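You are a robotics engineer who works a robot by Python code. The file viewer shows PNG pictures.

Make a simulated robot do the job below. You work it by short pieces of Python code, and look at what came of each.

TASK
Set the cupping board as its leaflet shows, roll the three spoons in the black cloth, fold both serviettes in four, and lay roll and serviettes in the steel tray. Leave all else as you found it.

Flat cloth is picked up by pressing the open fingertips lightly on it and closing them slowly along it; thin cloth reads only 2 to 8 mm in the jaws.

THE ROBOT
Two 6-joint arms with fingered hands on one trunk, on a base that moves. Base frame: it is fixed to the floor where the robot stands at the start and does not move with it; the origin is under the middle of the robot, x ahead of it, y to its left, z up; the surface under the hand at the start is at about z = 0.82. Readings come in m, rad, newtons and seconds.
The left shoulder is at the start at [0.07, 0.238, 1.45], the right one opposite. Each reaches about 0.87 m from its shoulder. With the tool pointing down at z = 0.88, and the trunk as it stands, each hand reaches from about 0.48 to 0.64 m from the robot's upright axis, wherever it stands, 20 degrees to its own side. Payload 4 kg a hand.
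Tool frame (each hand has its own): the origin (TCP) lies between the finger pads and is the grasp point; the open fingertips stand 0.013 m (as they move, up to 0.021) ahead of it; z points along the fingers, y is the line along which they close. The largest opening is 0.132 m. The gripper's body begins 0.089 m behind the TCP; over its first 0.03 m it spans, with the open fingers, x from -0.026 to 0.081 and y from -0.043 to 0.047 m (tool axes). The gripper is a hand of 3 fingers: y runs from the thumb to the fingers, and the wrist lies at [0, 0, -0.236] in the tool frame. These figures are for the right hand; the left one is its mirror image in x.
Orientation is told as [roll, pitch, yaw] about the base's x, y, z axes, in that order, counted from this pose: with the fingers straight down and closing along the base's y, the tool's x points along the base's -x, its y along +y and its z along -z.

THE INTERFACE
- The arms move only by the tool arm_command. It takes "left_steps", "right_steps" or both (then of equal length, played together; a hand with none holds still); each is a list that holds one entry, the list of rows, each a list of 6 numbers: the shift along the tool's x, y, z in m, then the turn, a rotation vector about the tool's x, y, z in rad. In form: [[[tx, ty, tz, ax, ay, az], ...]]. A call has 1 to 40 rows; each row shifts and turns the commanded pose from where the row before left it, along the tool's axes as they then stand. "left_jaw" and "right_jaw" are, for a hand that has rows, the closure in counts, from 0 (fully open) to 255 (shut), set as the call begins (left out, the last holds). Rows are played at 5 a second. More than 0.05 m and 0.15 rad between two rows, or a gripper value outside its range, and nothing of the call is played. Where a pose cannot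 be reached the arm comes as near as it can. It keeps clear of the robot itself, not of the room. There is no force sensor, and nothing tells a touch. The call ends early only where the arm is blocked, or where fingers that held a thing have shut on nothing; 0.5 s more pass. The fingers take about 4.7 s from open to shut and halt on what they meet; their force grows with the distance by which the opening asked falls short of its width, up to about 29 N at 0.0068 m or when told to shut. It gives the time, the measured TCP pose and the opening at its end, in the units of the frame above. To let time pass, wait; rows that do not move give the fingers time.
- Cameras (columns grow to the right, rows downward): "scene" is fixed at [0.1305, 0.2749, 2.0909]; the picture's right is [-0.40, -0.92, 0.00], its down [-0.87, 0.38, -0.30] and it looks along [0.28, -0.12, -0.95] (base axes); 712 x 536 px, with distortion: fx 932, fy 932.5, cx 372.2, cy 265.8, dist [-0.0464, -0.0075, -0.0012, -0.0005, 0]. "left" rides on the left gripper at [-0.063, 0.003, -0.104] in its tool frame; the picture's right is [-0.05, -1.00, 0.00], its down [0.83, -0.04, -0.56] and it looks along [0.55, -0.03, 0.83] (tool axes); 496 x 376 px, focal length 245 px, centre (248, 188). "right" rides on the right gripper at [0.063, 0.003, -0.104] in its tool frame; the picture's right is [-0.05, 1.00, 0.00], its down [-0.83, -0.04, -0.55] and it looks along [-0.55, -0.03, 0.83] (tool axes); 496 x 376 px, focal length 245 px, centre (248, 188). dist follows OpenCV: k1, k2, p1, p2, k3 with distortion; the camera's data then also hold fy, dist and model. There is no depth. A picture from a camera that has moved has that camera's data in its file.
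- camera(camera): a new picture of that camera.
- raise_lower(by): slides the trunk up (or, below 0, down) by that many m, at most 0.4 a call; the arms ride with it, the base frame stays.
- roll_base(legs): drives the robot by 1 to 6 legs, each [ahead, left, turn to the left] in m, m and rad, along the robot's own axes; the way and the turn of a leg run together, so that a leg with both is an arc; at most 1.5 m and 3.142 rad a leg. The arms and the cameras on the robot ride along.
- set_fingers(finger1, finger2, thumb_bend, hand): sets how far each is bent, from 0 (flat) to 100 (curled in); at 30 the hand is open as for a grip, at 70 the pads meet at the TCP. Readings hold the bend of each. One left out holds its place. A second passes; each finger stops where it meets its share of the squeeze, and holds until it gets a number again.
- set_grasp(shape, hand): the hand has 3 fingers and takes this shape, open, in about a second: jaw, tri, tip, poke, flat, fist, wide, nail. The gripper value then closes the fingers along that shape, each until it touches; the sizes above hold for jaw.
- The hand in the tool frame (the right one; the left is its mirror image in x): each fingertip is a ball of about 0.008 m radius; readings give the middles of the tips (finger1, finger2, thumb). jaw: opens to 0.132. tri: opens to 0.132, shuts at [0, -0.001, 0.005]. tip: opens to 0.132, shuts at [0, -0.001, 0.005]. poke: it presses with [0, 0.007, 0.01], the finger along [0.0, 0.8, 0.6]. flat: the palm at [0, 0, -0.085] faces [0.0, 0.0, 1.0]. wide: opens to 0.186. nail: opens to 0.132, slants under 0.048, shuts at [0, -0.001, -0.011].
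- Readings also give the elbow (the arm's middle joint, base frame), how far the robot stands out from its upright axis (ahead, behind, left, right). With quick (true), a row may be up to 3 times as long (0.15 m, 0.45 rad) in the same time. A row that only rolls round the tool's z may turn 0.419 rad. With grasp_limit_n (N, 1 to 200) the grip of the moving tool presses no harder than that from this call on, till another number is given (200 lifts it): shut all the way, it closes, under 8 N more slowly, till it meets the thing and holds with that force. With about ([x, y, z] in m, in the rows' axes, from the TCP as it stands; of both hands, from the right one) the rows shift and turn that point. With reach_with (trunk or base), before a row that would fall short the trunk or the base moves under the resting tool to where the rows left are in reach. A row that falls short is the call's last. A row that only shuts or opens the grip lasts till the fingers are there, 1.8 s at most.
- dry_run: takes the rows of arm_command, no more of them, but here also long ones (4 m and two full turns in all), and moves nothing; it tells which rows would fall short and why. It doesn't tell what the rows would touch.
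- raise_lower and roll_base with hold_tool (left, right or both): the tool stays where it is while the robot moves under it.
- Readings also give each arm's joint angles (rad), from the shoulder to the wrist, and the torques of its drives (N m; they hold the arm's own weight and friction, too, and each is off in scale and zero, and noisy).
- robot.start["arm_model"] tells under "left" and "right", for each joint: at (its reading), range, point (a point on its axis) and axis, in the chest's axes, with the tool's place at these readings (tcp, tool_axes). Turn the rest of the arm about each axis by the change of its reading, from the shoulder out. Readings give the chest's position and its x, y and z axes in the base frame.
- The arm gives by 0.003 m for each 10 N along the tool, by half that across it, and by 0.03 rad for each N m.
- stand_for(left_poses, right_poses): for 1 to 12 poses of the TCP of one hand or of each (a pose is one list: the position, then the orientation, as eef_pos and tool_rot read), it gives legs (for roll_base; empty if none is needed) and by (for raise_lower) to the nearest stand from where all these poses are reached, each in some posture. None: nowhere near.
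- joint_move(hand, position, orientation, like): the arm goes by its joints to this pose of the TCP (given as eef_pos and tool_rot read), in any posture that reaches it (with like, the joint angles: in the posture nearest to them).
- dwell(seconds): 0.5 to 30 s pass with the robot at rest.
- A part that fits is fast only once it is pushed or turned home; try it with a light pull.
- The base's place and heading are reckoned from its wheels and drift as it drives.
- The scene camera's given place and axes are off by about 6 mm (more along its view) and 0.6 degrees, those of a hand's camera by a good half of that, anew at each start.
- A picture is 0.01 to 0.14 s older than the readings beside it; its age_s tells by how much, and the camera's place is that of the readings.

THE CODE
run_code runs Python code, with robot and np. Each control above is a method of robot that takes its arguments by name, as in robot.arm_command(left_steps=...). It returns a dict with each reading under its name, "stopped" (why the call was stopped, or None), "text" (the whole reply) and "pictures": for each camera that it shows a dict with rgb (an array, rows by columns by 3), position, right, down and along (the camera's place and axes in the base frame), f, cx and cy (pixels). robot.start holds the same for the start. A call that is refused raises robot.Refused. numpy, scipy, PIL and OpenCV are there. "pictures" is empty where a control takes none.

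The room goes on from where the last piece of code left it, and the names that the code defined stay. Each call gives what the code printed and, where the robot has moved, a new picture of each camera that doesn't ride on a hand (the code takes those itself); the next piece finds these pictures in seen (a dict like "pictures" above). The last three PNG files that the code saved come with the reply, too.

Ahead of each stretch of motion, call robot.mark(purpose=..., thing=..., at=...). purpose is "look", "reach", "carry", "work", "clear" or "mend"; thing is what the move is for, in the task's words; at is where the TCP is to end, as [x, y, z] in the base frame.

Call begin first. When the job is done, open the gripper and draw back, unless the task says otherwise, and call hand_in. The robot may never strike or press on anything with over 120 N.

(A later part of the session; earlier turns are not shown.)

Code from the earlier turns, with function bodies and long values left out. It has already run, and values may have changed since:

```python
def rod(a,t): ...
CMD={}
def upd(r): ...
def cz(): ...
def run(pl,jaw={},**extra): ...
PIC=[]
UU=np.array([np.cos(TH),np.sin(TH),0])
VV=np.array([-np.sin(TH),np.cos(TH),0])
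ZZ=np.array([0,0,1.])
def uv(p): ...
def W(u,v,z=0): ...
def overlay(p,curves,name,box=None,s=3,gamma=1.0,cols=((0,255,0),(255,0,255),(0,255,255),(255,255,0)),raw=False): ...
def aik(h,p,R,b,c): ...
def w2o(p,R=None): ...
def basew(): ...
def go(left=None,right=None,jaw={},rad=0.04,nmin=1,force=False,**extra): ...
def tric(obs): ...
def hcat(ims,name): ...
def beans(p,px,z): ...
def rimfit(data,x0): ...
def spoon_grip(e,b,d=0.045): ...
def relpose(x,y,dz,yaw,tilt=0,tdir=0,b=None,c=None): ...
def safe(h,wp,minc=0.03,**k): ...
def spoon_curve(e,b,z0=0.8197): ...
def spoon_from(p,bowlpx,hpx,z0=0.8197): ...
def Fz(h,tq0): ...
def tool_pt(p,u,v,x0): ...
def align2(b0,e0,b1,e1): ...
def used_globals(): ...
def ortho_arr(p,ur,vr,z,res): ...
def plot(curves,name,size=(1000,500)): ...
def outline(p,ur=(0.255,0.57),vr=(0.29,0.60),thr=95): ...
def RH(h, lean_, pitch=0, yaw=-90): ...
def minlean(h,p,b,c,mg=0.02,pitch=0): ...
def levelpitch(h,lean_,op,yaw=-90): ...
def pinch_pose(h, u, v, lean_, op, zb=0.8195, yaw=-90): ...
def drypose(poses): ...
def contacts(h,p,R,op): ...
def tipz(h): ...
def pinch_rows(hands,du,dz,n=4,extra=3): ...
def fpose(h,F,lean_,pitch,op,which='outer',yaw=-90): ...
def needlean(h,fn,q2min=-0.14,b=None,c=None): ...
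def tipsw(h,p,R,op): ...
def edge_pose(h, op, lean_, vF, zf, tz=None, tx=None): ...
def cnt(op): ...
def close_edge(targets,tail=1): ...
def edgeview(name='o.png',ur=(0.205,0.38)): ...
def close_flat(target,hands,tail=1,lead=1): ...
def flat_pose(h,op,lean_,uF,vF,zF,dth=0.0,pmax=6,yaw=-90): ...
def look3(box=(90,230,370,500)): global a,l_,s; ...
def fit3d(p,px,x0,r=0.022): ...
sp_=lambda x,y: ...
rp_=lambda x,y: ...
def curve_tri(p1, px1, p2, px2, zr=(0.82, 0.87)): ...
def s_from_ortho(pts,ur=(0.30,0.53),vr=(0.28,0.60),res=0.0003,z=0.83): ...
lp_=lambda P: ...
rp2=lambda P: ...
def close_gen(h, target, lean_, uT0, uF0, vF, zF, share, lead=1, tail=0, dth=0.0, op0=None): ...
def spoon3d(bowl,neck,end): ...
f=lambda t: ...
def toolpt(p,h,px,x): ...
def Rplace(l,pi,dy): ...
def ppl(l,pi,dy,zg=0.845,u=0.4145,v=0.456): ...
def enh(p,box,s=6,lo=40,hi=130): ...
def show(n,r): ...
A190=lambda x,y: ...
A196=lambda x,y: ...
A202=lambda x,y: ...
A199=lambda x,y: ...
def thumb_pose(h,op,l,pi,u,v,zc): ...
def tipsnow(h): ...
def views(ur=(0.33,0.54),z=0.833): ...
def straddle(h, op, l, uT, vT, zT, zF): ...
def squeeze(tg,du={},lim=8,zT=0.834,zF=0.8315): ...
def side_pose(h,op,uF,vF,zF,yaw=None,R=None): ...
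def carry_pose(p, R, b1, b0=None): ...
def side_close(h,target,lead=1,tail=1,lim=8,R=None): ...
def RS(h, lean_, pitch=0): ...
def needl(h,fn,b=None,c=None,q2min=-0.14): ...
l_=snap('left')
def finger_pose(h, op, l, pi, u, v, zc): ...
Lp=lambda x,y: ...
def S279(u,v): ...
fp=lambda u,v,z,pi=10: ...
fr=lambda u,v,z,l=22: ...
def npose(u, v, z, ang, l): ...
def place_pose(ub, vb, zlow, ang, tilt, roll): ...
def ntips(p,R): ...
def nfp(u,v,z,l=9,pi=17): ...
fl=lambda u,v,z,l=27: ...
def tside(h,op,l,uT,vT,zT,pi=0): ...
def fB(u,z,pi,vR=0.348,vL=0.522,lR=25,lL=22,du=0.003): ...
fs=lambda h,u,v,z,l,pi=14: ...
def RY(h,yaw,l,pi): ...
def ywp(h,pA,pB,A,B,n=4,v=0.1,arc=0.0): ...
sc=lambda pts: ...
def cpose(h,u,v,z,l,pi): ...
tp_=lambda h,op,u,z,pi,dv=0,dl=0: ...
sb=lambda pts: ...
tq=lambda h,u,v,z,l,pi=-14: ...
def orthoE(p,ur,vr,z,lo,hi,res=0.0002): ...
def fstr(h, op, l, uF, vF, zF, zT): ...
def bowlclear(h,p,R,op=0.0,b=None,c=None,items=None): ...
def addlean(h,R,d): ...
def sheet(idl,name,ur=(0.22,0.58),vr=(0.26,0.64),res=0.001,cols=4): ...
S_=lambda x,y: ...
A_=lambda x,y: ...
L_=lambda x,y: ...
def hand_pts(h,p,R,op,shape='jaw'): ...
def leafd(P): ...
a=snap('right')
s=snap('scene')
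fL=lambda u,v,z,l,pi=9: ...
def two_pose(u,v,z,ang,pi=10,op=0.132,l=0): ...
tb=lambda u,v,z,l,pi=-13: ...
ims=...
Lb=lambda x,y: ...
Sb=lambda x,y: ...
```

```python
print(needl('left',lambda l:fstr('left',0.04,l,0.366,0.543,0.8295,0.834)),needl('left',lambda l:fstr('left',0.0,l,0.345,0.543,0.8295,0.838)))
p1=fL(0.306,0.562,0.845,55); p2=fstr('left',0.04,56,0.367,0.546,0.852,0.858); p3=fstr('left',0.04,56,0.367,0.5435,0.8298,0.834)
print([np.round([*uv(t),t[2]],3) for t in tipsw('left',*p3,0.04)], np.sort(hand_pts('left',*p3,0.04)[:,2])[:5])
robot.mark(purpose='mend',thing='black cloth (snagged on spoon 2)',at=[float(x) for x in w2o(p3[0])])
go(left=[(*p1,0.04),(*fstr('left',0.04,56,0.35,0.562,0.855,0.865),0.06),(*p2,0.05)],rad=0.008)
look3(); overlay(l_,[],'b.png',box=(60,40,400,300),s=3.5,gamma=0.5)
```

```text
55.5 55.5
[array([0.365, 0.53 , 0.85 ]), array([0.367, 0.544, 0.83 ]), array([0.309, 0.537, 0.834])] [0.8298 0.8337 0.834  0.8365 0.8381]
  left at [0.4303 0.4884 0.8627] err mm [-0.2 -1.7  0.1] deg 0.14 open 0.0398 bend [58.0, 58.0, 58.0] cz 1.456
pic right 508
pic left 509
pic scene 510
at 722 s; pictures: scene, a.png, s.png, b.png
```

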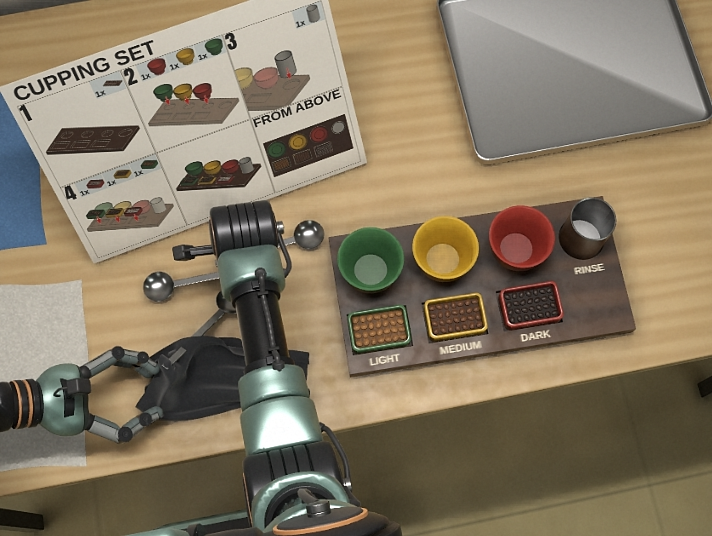

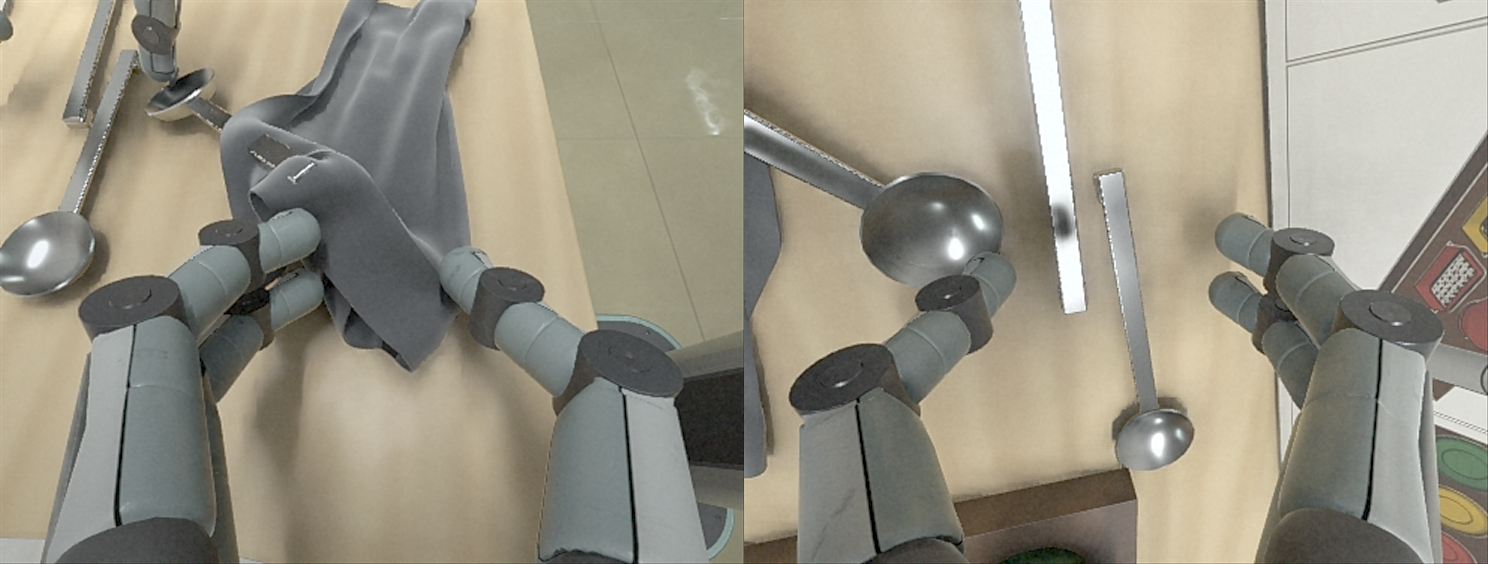

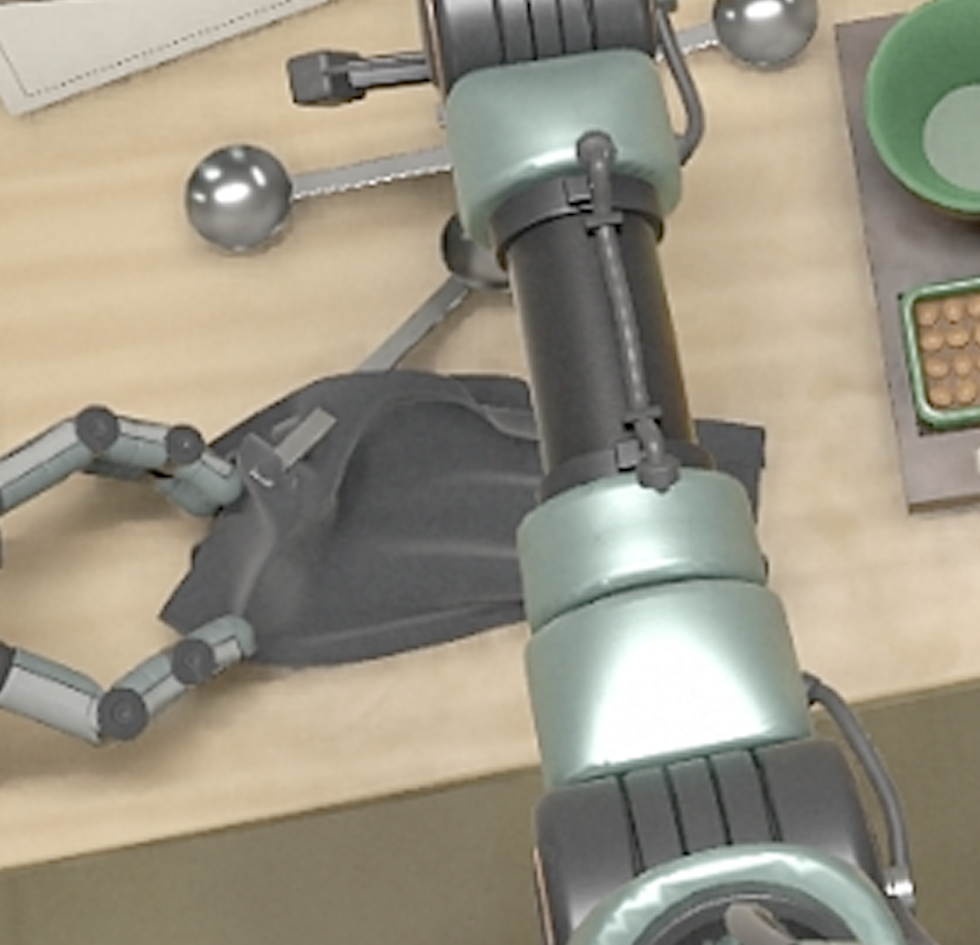

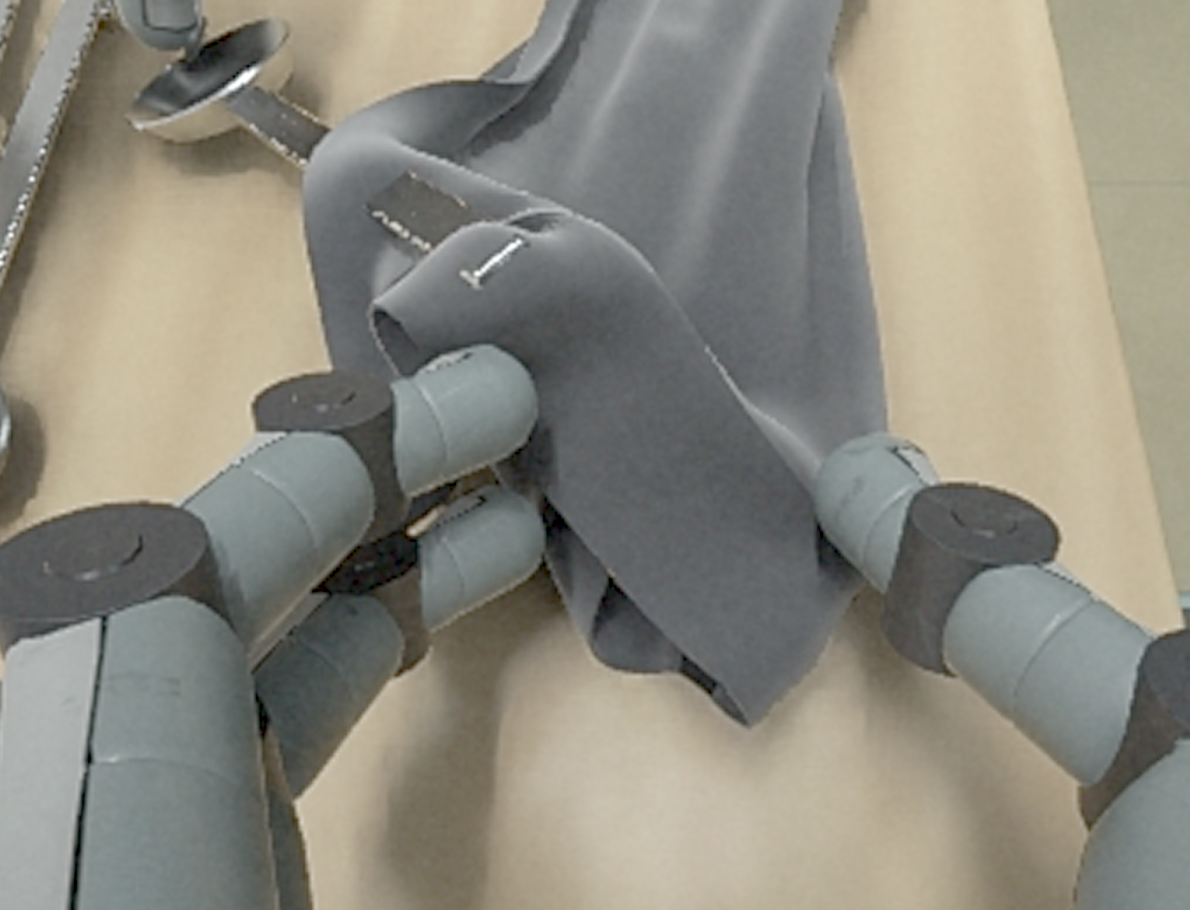

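```python
Lc=lambda x,y:(l_,60+x/3.5,40+y/3.5); Sb=lambda x,y:(s,*sc([(x,y)])[0])
show('tip far',tric([Sb(252,472),Lc(472,282)])); show('tip near',tric([Sb(271,486),Lc(522,241)]))
show('pierce',tric([Sb(327,416),Lc(390,190)]))
show('neck',tric([Sb(460,285),Lc(240,95),(a,(878-744)/1.5,196/1.5)]))
show('low corner',tric([Sb(160,613),Lc(750,727)]))
show('edge vertex',tric([Sb(240,442),Lc(372,312)]))
print(tipsnow('left'),tipsnow('right'))
```

```text
tip far [0.3661 0.5172] 0.8801 [0.0007 0.0007]
tip near [0.3595 0.5107] 0.8806 [0.0009 0.0009]
pierce [0.3857 0.4886] 0.8672 [0.0009 0.0009]
neck [0.4371 0.4346] 0.8376 [0.0019 0.0014 0.0015]
low corner [0.3276 0.5682] 0.8334 [0.0009 0.0009]
edge vertex [0.3794 0.5207] 0.8784 [0.0013 0.0013]
[(np.float64(0.3657), np.float64(0.5328), np.float64(0.872)), (np.float64(0.3667), np.float64(0.5461), np.float64(0.852)), (np.float64(0.3094), np.float64(0.54), np.float64(0.8589))] [(np.float64(0.5443), np.float64(0.416), np.float64(0.8523)), (np.float64(0.5458), np.float64(0.3928), np.float64(0.8485)), (np.float64(0.4604), np.float64(0.4038), np.float64(0.8315))]
at 722 s; pictures: none, as the robot has not moved
```

```python
pA=fstr('left',0.04,57,0.372,0.539,0.843,0.852)
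go(left=[(*pA,0.03)])
pl={'left':[w2o(*pA)]*9}
run(pl,{'left':255},grasp_limit_n=10)
print(tipsnow('left')); look3(); overlay(l_,[],'b.png',box=(60,40,400,300),s=3.5,gamma=0.5)
```

```text
left at [0.4349 0.4817 0.8554] err mm [-0.  -0.8  0.4] deg 0.12 open 0.0398 bend [58.0, 58.0, 58.0] cz 1.456
  left at [0.4345 0.4818 0.8553] err mm [-0.4 -0.7  0.3] deg 0.21 open 0.0 bend [70.0, 71.0, 70.0] cz 1.456
[(np.float64(0.3497), np.float64(0.5257), np.float64(0.8614)), (np.float64(0.3476), np.float64(0.5371), np.float64(0.8414)), (np.float64(0.3376), np.float64(0.5322), np.float64(0.8522))]
pic right 511
pic left 512
pic scene 513
at 730 s; pictures: scene, a.png, s.png, b.png
```

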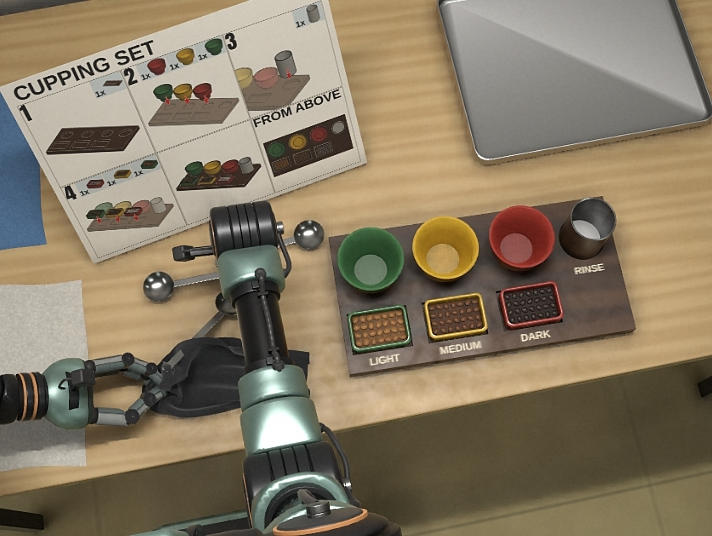

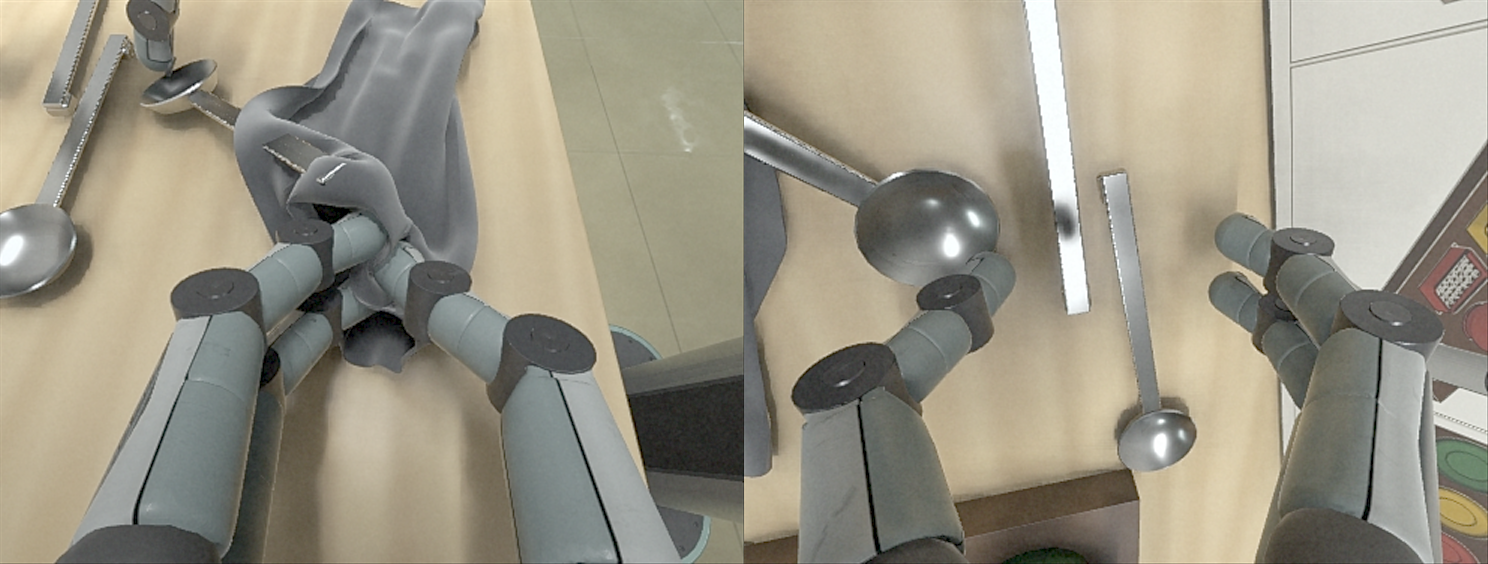

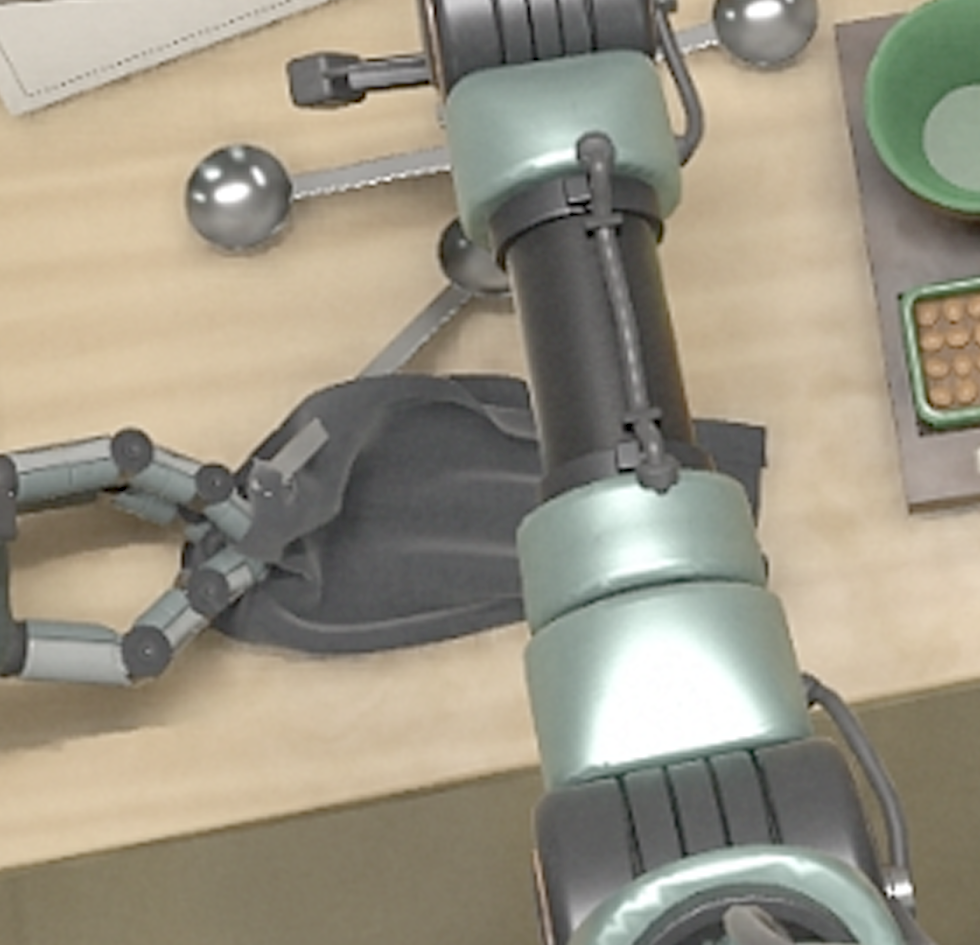

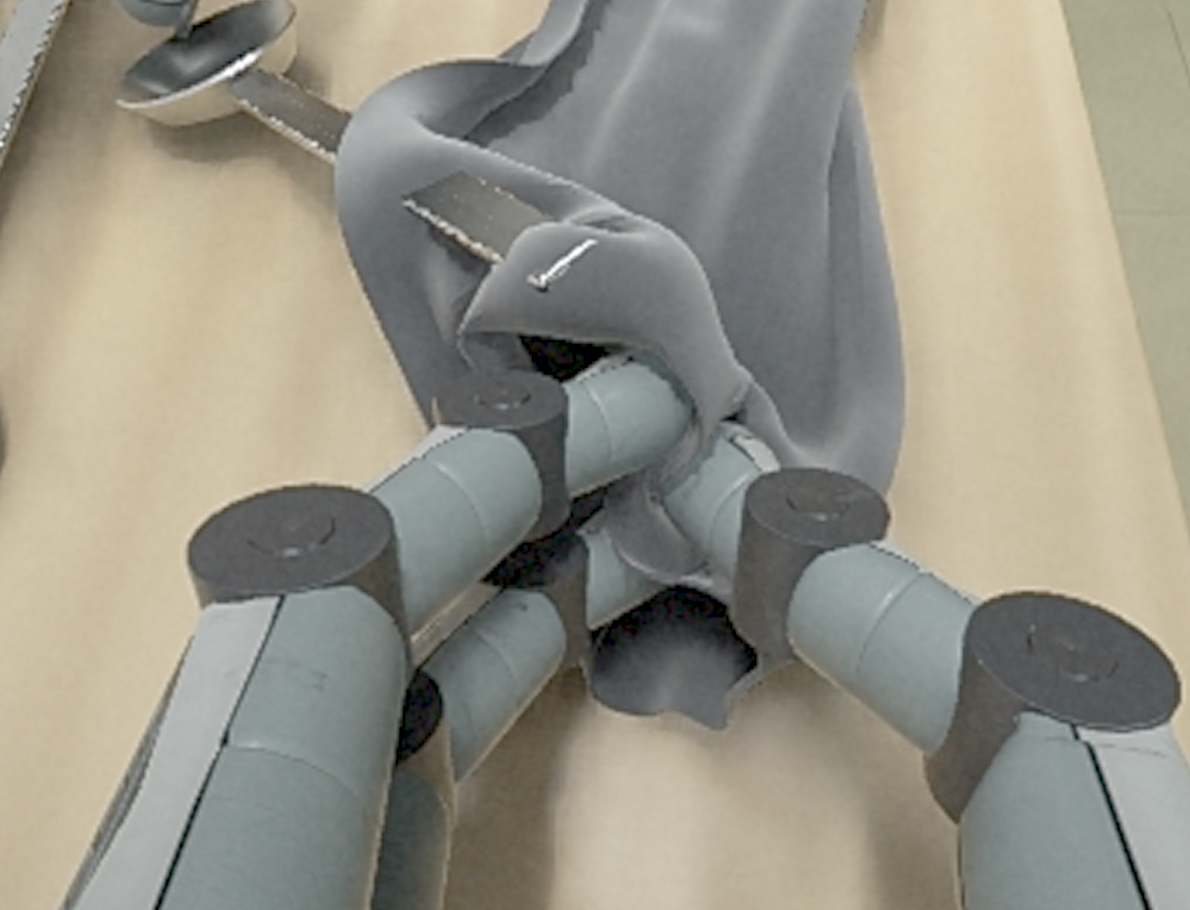

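```python
def hpose(u,v,z,ang,l,pi=0):
    R=rod(ZZ,np.radians(ang))@RH('right',l,pi); return W(u,v,z)-0.0045*R[:,2],R
for l in (18,20,22): print(l,aik('right',*hpose(0.418,0.452,0.845,40,l,-3),basew(),cz()).round(2),aik('right',*hpose(0.425,0.444,0.885,40,l,-3),basew(),cz()).round(2))
wp=[(*tb(0.4605,0.404,0.842,8),0.012),(*tb(0.455,0.404,0.865,10),0.05),(*hpose(0.428,0.44,0.888,40,22,-3),0.08)]
safe('right',wp,op=0.07,rad=0.008)
robot.mark(purpose='mend',thing='spoon 2 (hold it by the neck)',at=[float(x) for x in w2o(hpose(0.418,0.452,0.845,40,20,-3)[0])])
go(right=wp,jaw={'right':cnt(0.03)},rad=0.008,grasp_limit_n=10)
look3(); overlay(a,[],'b.png',s=2.2,gamma=0.55)
```

```text
18 [ 0.23 -0.14  0.    1.17  0.15 -1.56 -0.68] [ 0.23 -0.13  0.    1.31  0.15 -1.69 -0.66]
20 [ 0.25 -0.12  0.    1.13  0.19 -1.57 -0.69] [ 0.25 -0.11  0.    1.27  0.2  -1.7  -0.66]
22 [ 0.27 -0.11  0.    1.1   0.23 -1.58 -0.69] [ 0.26 -0.1   0.    1.24  0.24 -1.71 -0.67]
right rows 14 margin 0.07 leaflet (0.024, 'f1', [0.502, 0.403])
Traceback (most recent call last):
  File "code381", line 5, in <module>
    safe('right',wp,op=0.07,rad=0.008)
    ~~~~^^^^^^^^^^^^^^^^^^^^^^^^^^^^^^
  File "code90", line 21, in safe
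    print(h,'rows',len(seq),'margin %.2f'%mg,'leaflet',min(cl)); assert min(cl)[0]>=minc and mg>0
                                                                        ^^^^^^^^^^^^^^^^^^^^^^^^^
AssertionError
at 730 s; pictures: none, as the robot has not moved
```

```python
robot.mark(purpose='mend',thing='spoon 2 (hold it by the neck)',at=[float(x) for x in w2o(hpose(0.418,0.452,0.845,40,20,-3)[0])])
go(right=wp,jaw={'right':cnt(0.03)},rad=0.008,grasp_limit_n=10)
look3(); overlay(a,[],'b.png',s=2.2,gamma=0.55)
```

```text
right at [0.5033 0.3722 0.8918] err mm [ 0.3  0.5 -0.4] deg 0.46 open 0.0293 bend [61.0, 61.0, 61.0] cz 1.4559
pic right 514
pic left 515
pic scene 516
at 733 s; pictures: scene, a.png, s.png, b.png
```

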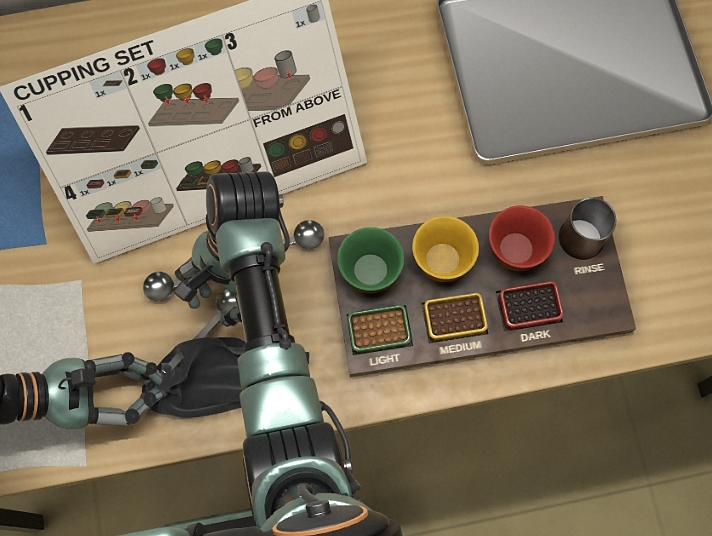

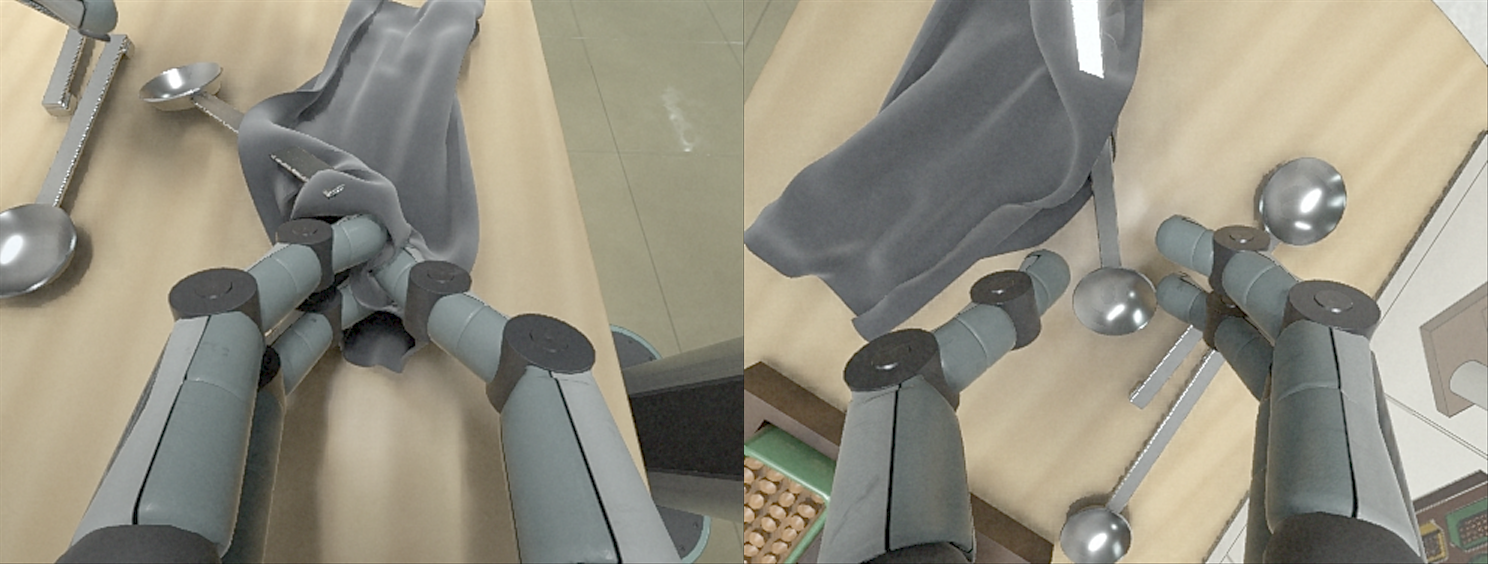

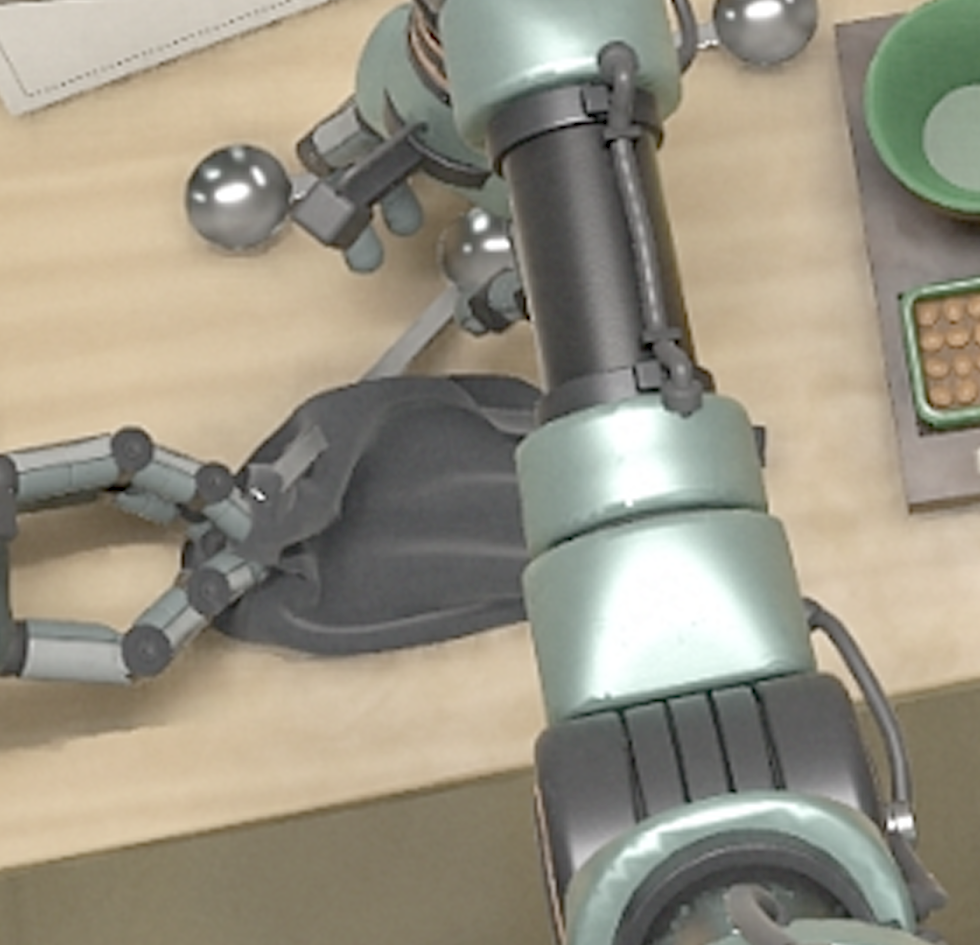

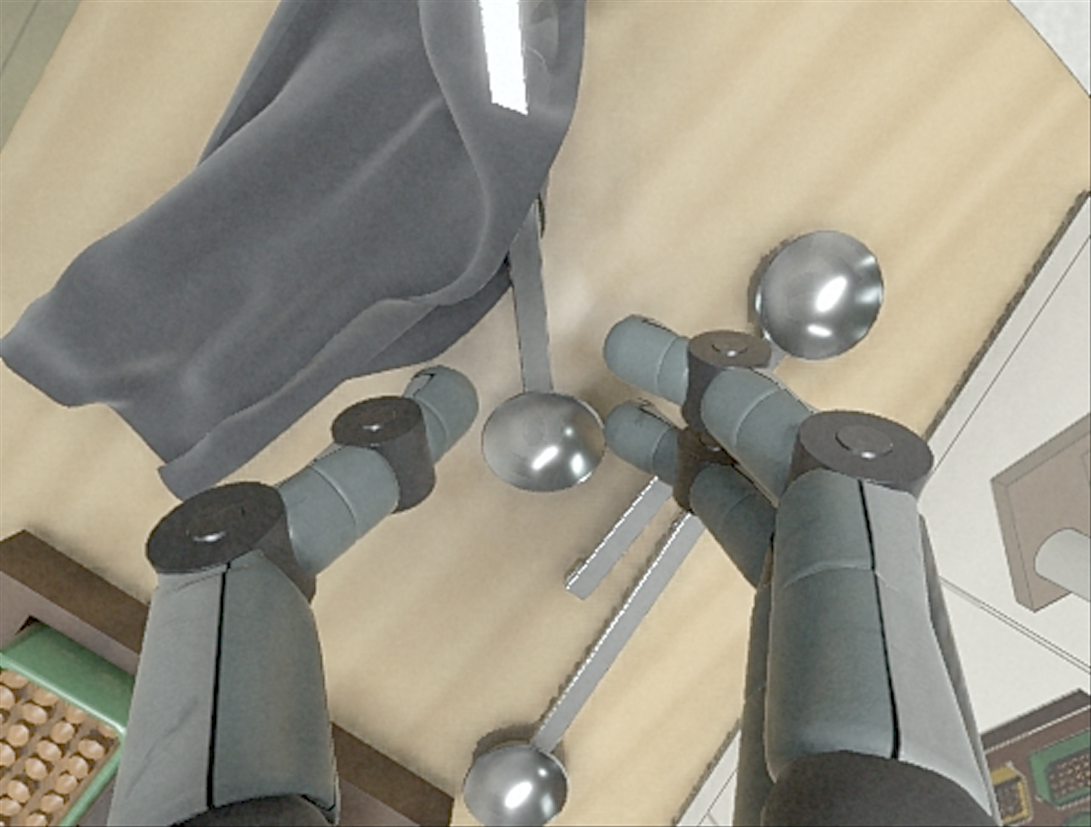

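```python
Ab=lambda x,y:(a,x/2.2,y/2.2); La=lambda x,y:(l_,x/1.5,y/1.5)
rn=tric([Ab(538,391),La(197,94)]); show('neck',rn)
rp=tric([Ab(509,107),La(286,152),(s,*sc([(320,436)])[0])]); show('pierce',rp)
N_=rn[0]; d_=(rp[0]-N_)/np.linalg.norm(rp[0]-N_); print('dir',d_@UU,d_@VV,d_[2],'ang',np.degrees(np.arctan2(-d_@UU,d_@VV)),'tilt',np.degrees(np.arcsin(d_[2])))
for k in (0.014,0.026,0.038): print(k,uv(N_+k*d_),(N_+k*d_)[2])
hcat([overlay(k,[[N_+t*d_ for t in np.arange(0,0.118,0.004)]],None,s=1.6,gamma=0.55) for k in (l_,a)],'a.png')
```

```text
neck [0.4331 0.436 ] 0.8384 [0.0003 0.0003]
pierce [0.379  0.4928] 0.8633 [0.0004 0.0002 0.0004]
dir -0.6582295531072605 0.6897566094070842 0.30161179551778006 ang 43.660195440273846 tilt 17.554437044443034
0.014 [0.4239 0.4457] 0.842668294055765
0.026 [0.416  0.4539] 0.8462876356019784
0.038 [0.4081 0.4622] 0.8499069771481917
at 733 s; pictures: a.png
```

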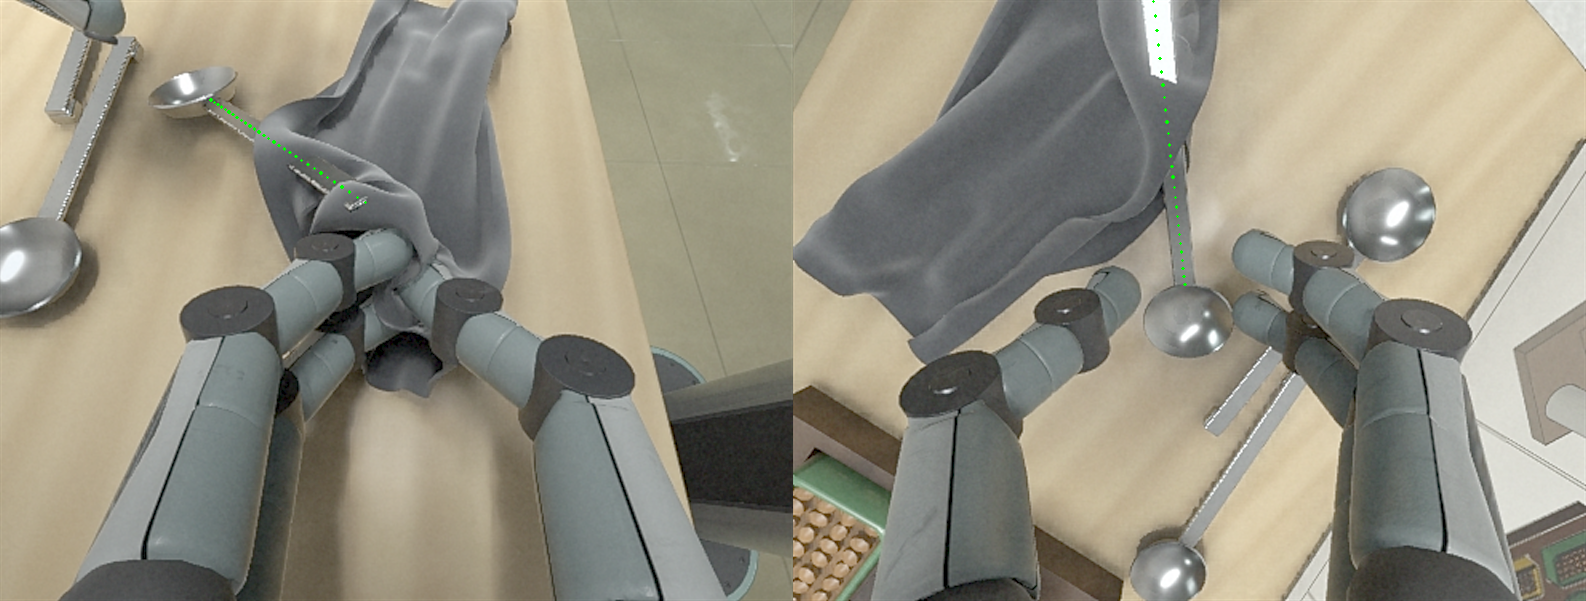

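```python
G2=N_+0.024*d_-0.002*ZZ; pG,RG=hpose(*uv(G2),G2[2],43.7,18.5,-1)
print(aik('right',pG,RG,basew(),cz()).round(2),[np.round([*uv(t),t[2]],3) for t in tipsw('right',pG,RG,0.03)])
go(right=[(pG-0.012*RG[:,2],RG,0.06),(pG,RG,0.03)],rad=0.005)
r=run({'right':[w2o(pG,RG)]*7},{'right':255},grasp_limit_n=15)
print(tipsnow('right')); look3()
```

```text
[ 0.27 -0.15  0.    1.1   0.11 -1.58 -0.72] [array([0.426, 0.477, 0.847]), array([0.442, 0.46 , 0.84 ]), array([0.4  , 0.436, 0.844])]
  right at [0.495  0.3861 0.8469] err mm [ 0.4 -0.1 -1.1] deg 0.34 open 0.0293 bend [61.0, 61.0, 61.0] cz 1.4559
  right at [0.4948 0.3862 0.8469] err mm [ 0.2 -0.  -1.1] deg 0.34 open 0.0 bend [72.0, 72.0, 73.0] cz 1.4559
[(np.float64(0.4123), np.float64(0.462), np.float64(0.8493)), (np.float64(0.4275), np.float64(0.4463), np.float64(0.8422)), (np.float64(0.4158), np.float64(0.45), np.float64(0.8474))]
pic right 517
pic left 518
pic scene 519
at 739 s; pictures: scene, a.png, s.png
```

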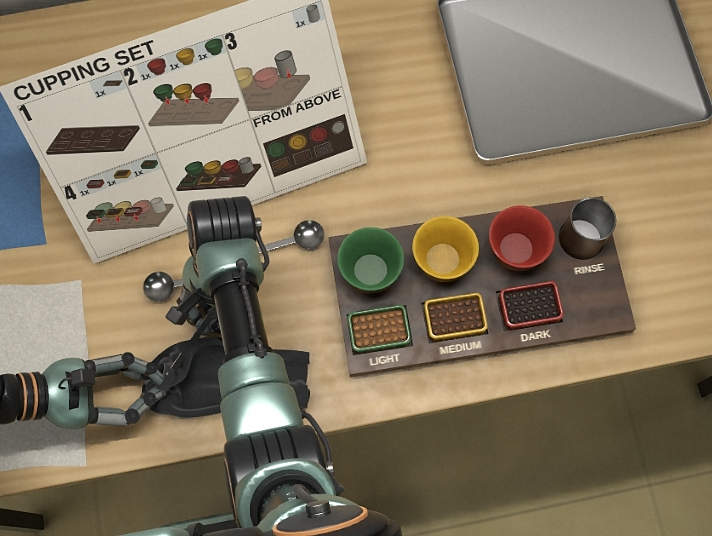

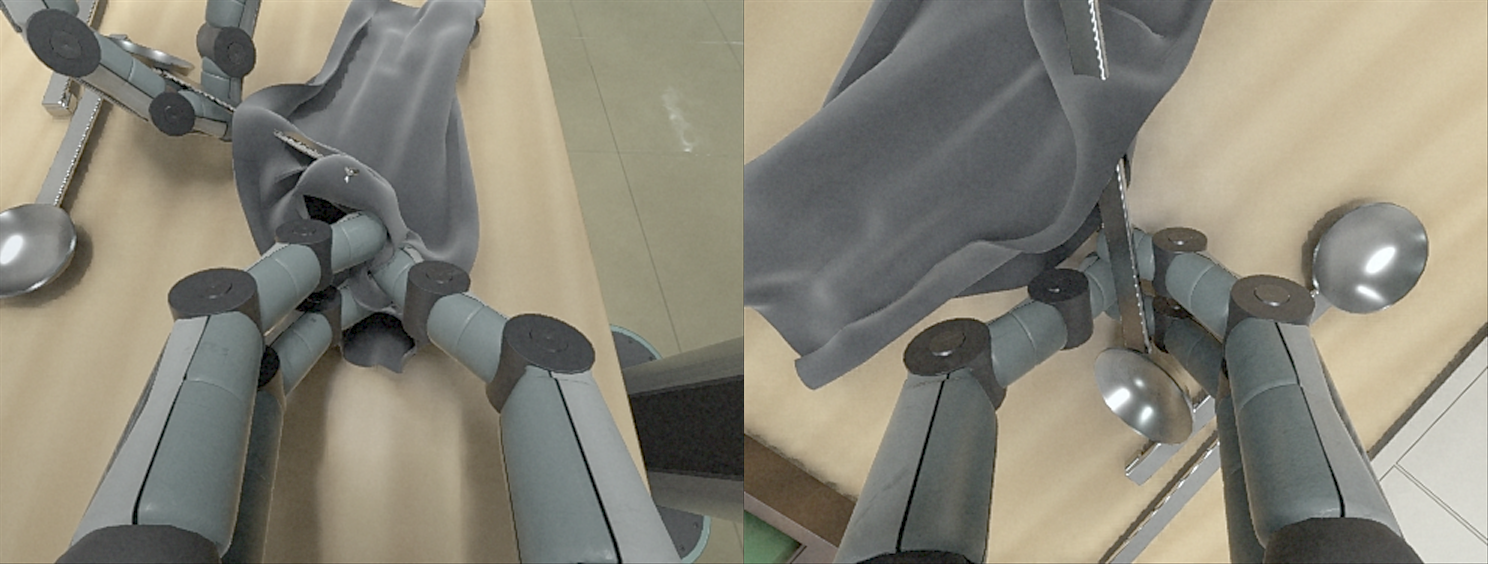

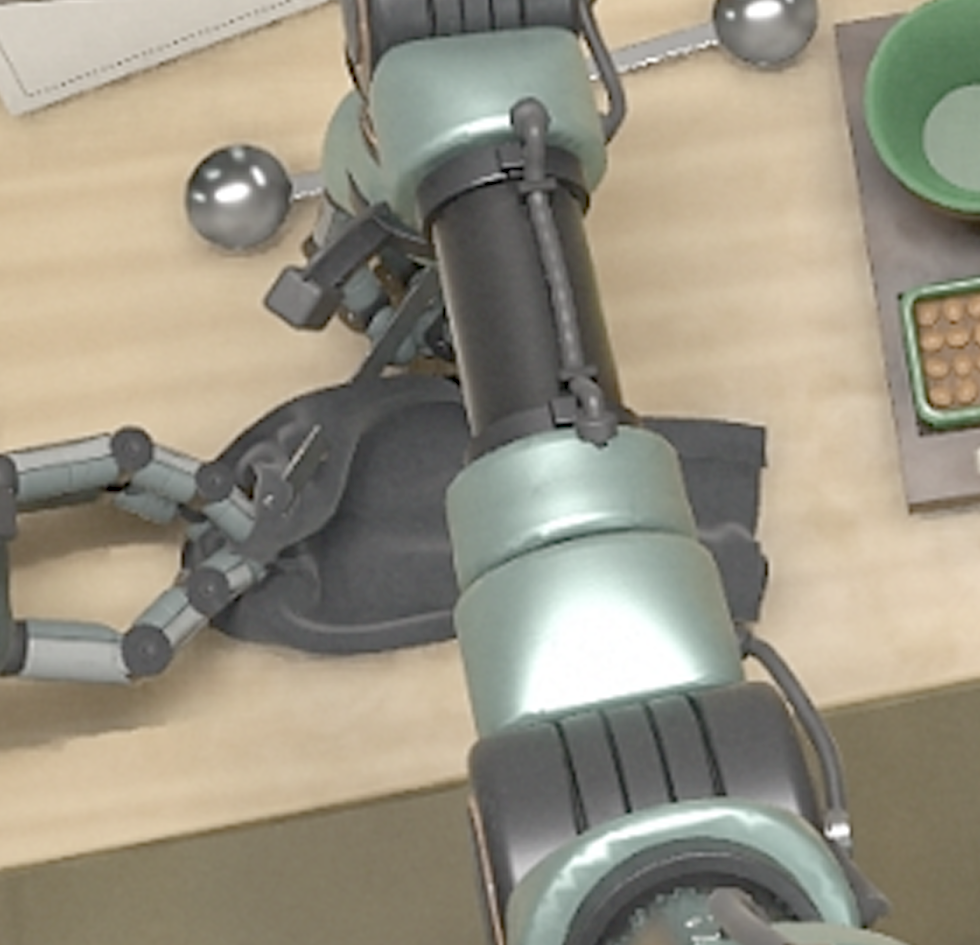

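```python
pl={'right':[w2o(pG+ZZ*z,RG) for z in (0,0,0,0,0.002,0.008,0.016,0.022)]}
run(pl,{'right':cnt(0.035)})
r=upd(robot.set_grasp(shape='nail',hand='right')); CMD.pop('right',None)
go(right=[(pG+0.010*ZZ,RG,0.01)],jaw={'right':209},nmin=19,grasp_limit_n=15)
print(tipsnow('right')); look3(); overlay(a,[],'b.png',s=2.2,gamma=0.55)
```

```text
right at [0.4942 0.3862 0.8687] err mm [-0.4 -0.  -1.3] deg 0.34 open 0.0352 bend [60.0, 60.0, 59.0] cz 1.4559
  right at [0.495  0.3866 0.8572] err mm [ 0.4  0.4 -0.8] deg 0.32 open 0.024 bend [69.0, 69.0, 52.0] cz 1.4559
[(np.float64(0.4262), np.float64(0.4698), np.float64(0.8726)), (np.float64(0.4427), np.float64(0.4541), np.float64(0.8644)), (np.float64(0.4055), np.float64(0.4337), np.float64(0.8691))]
pic right 520
pic left 521
pic scene 522
at 754 s; pictures: scene, a.png, s.png, b.png
```

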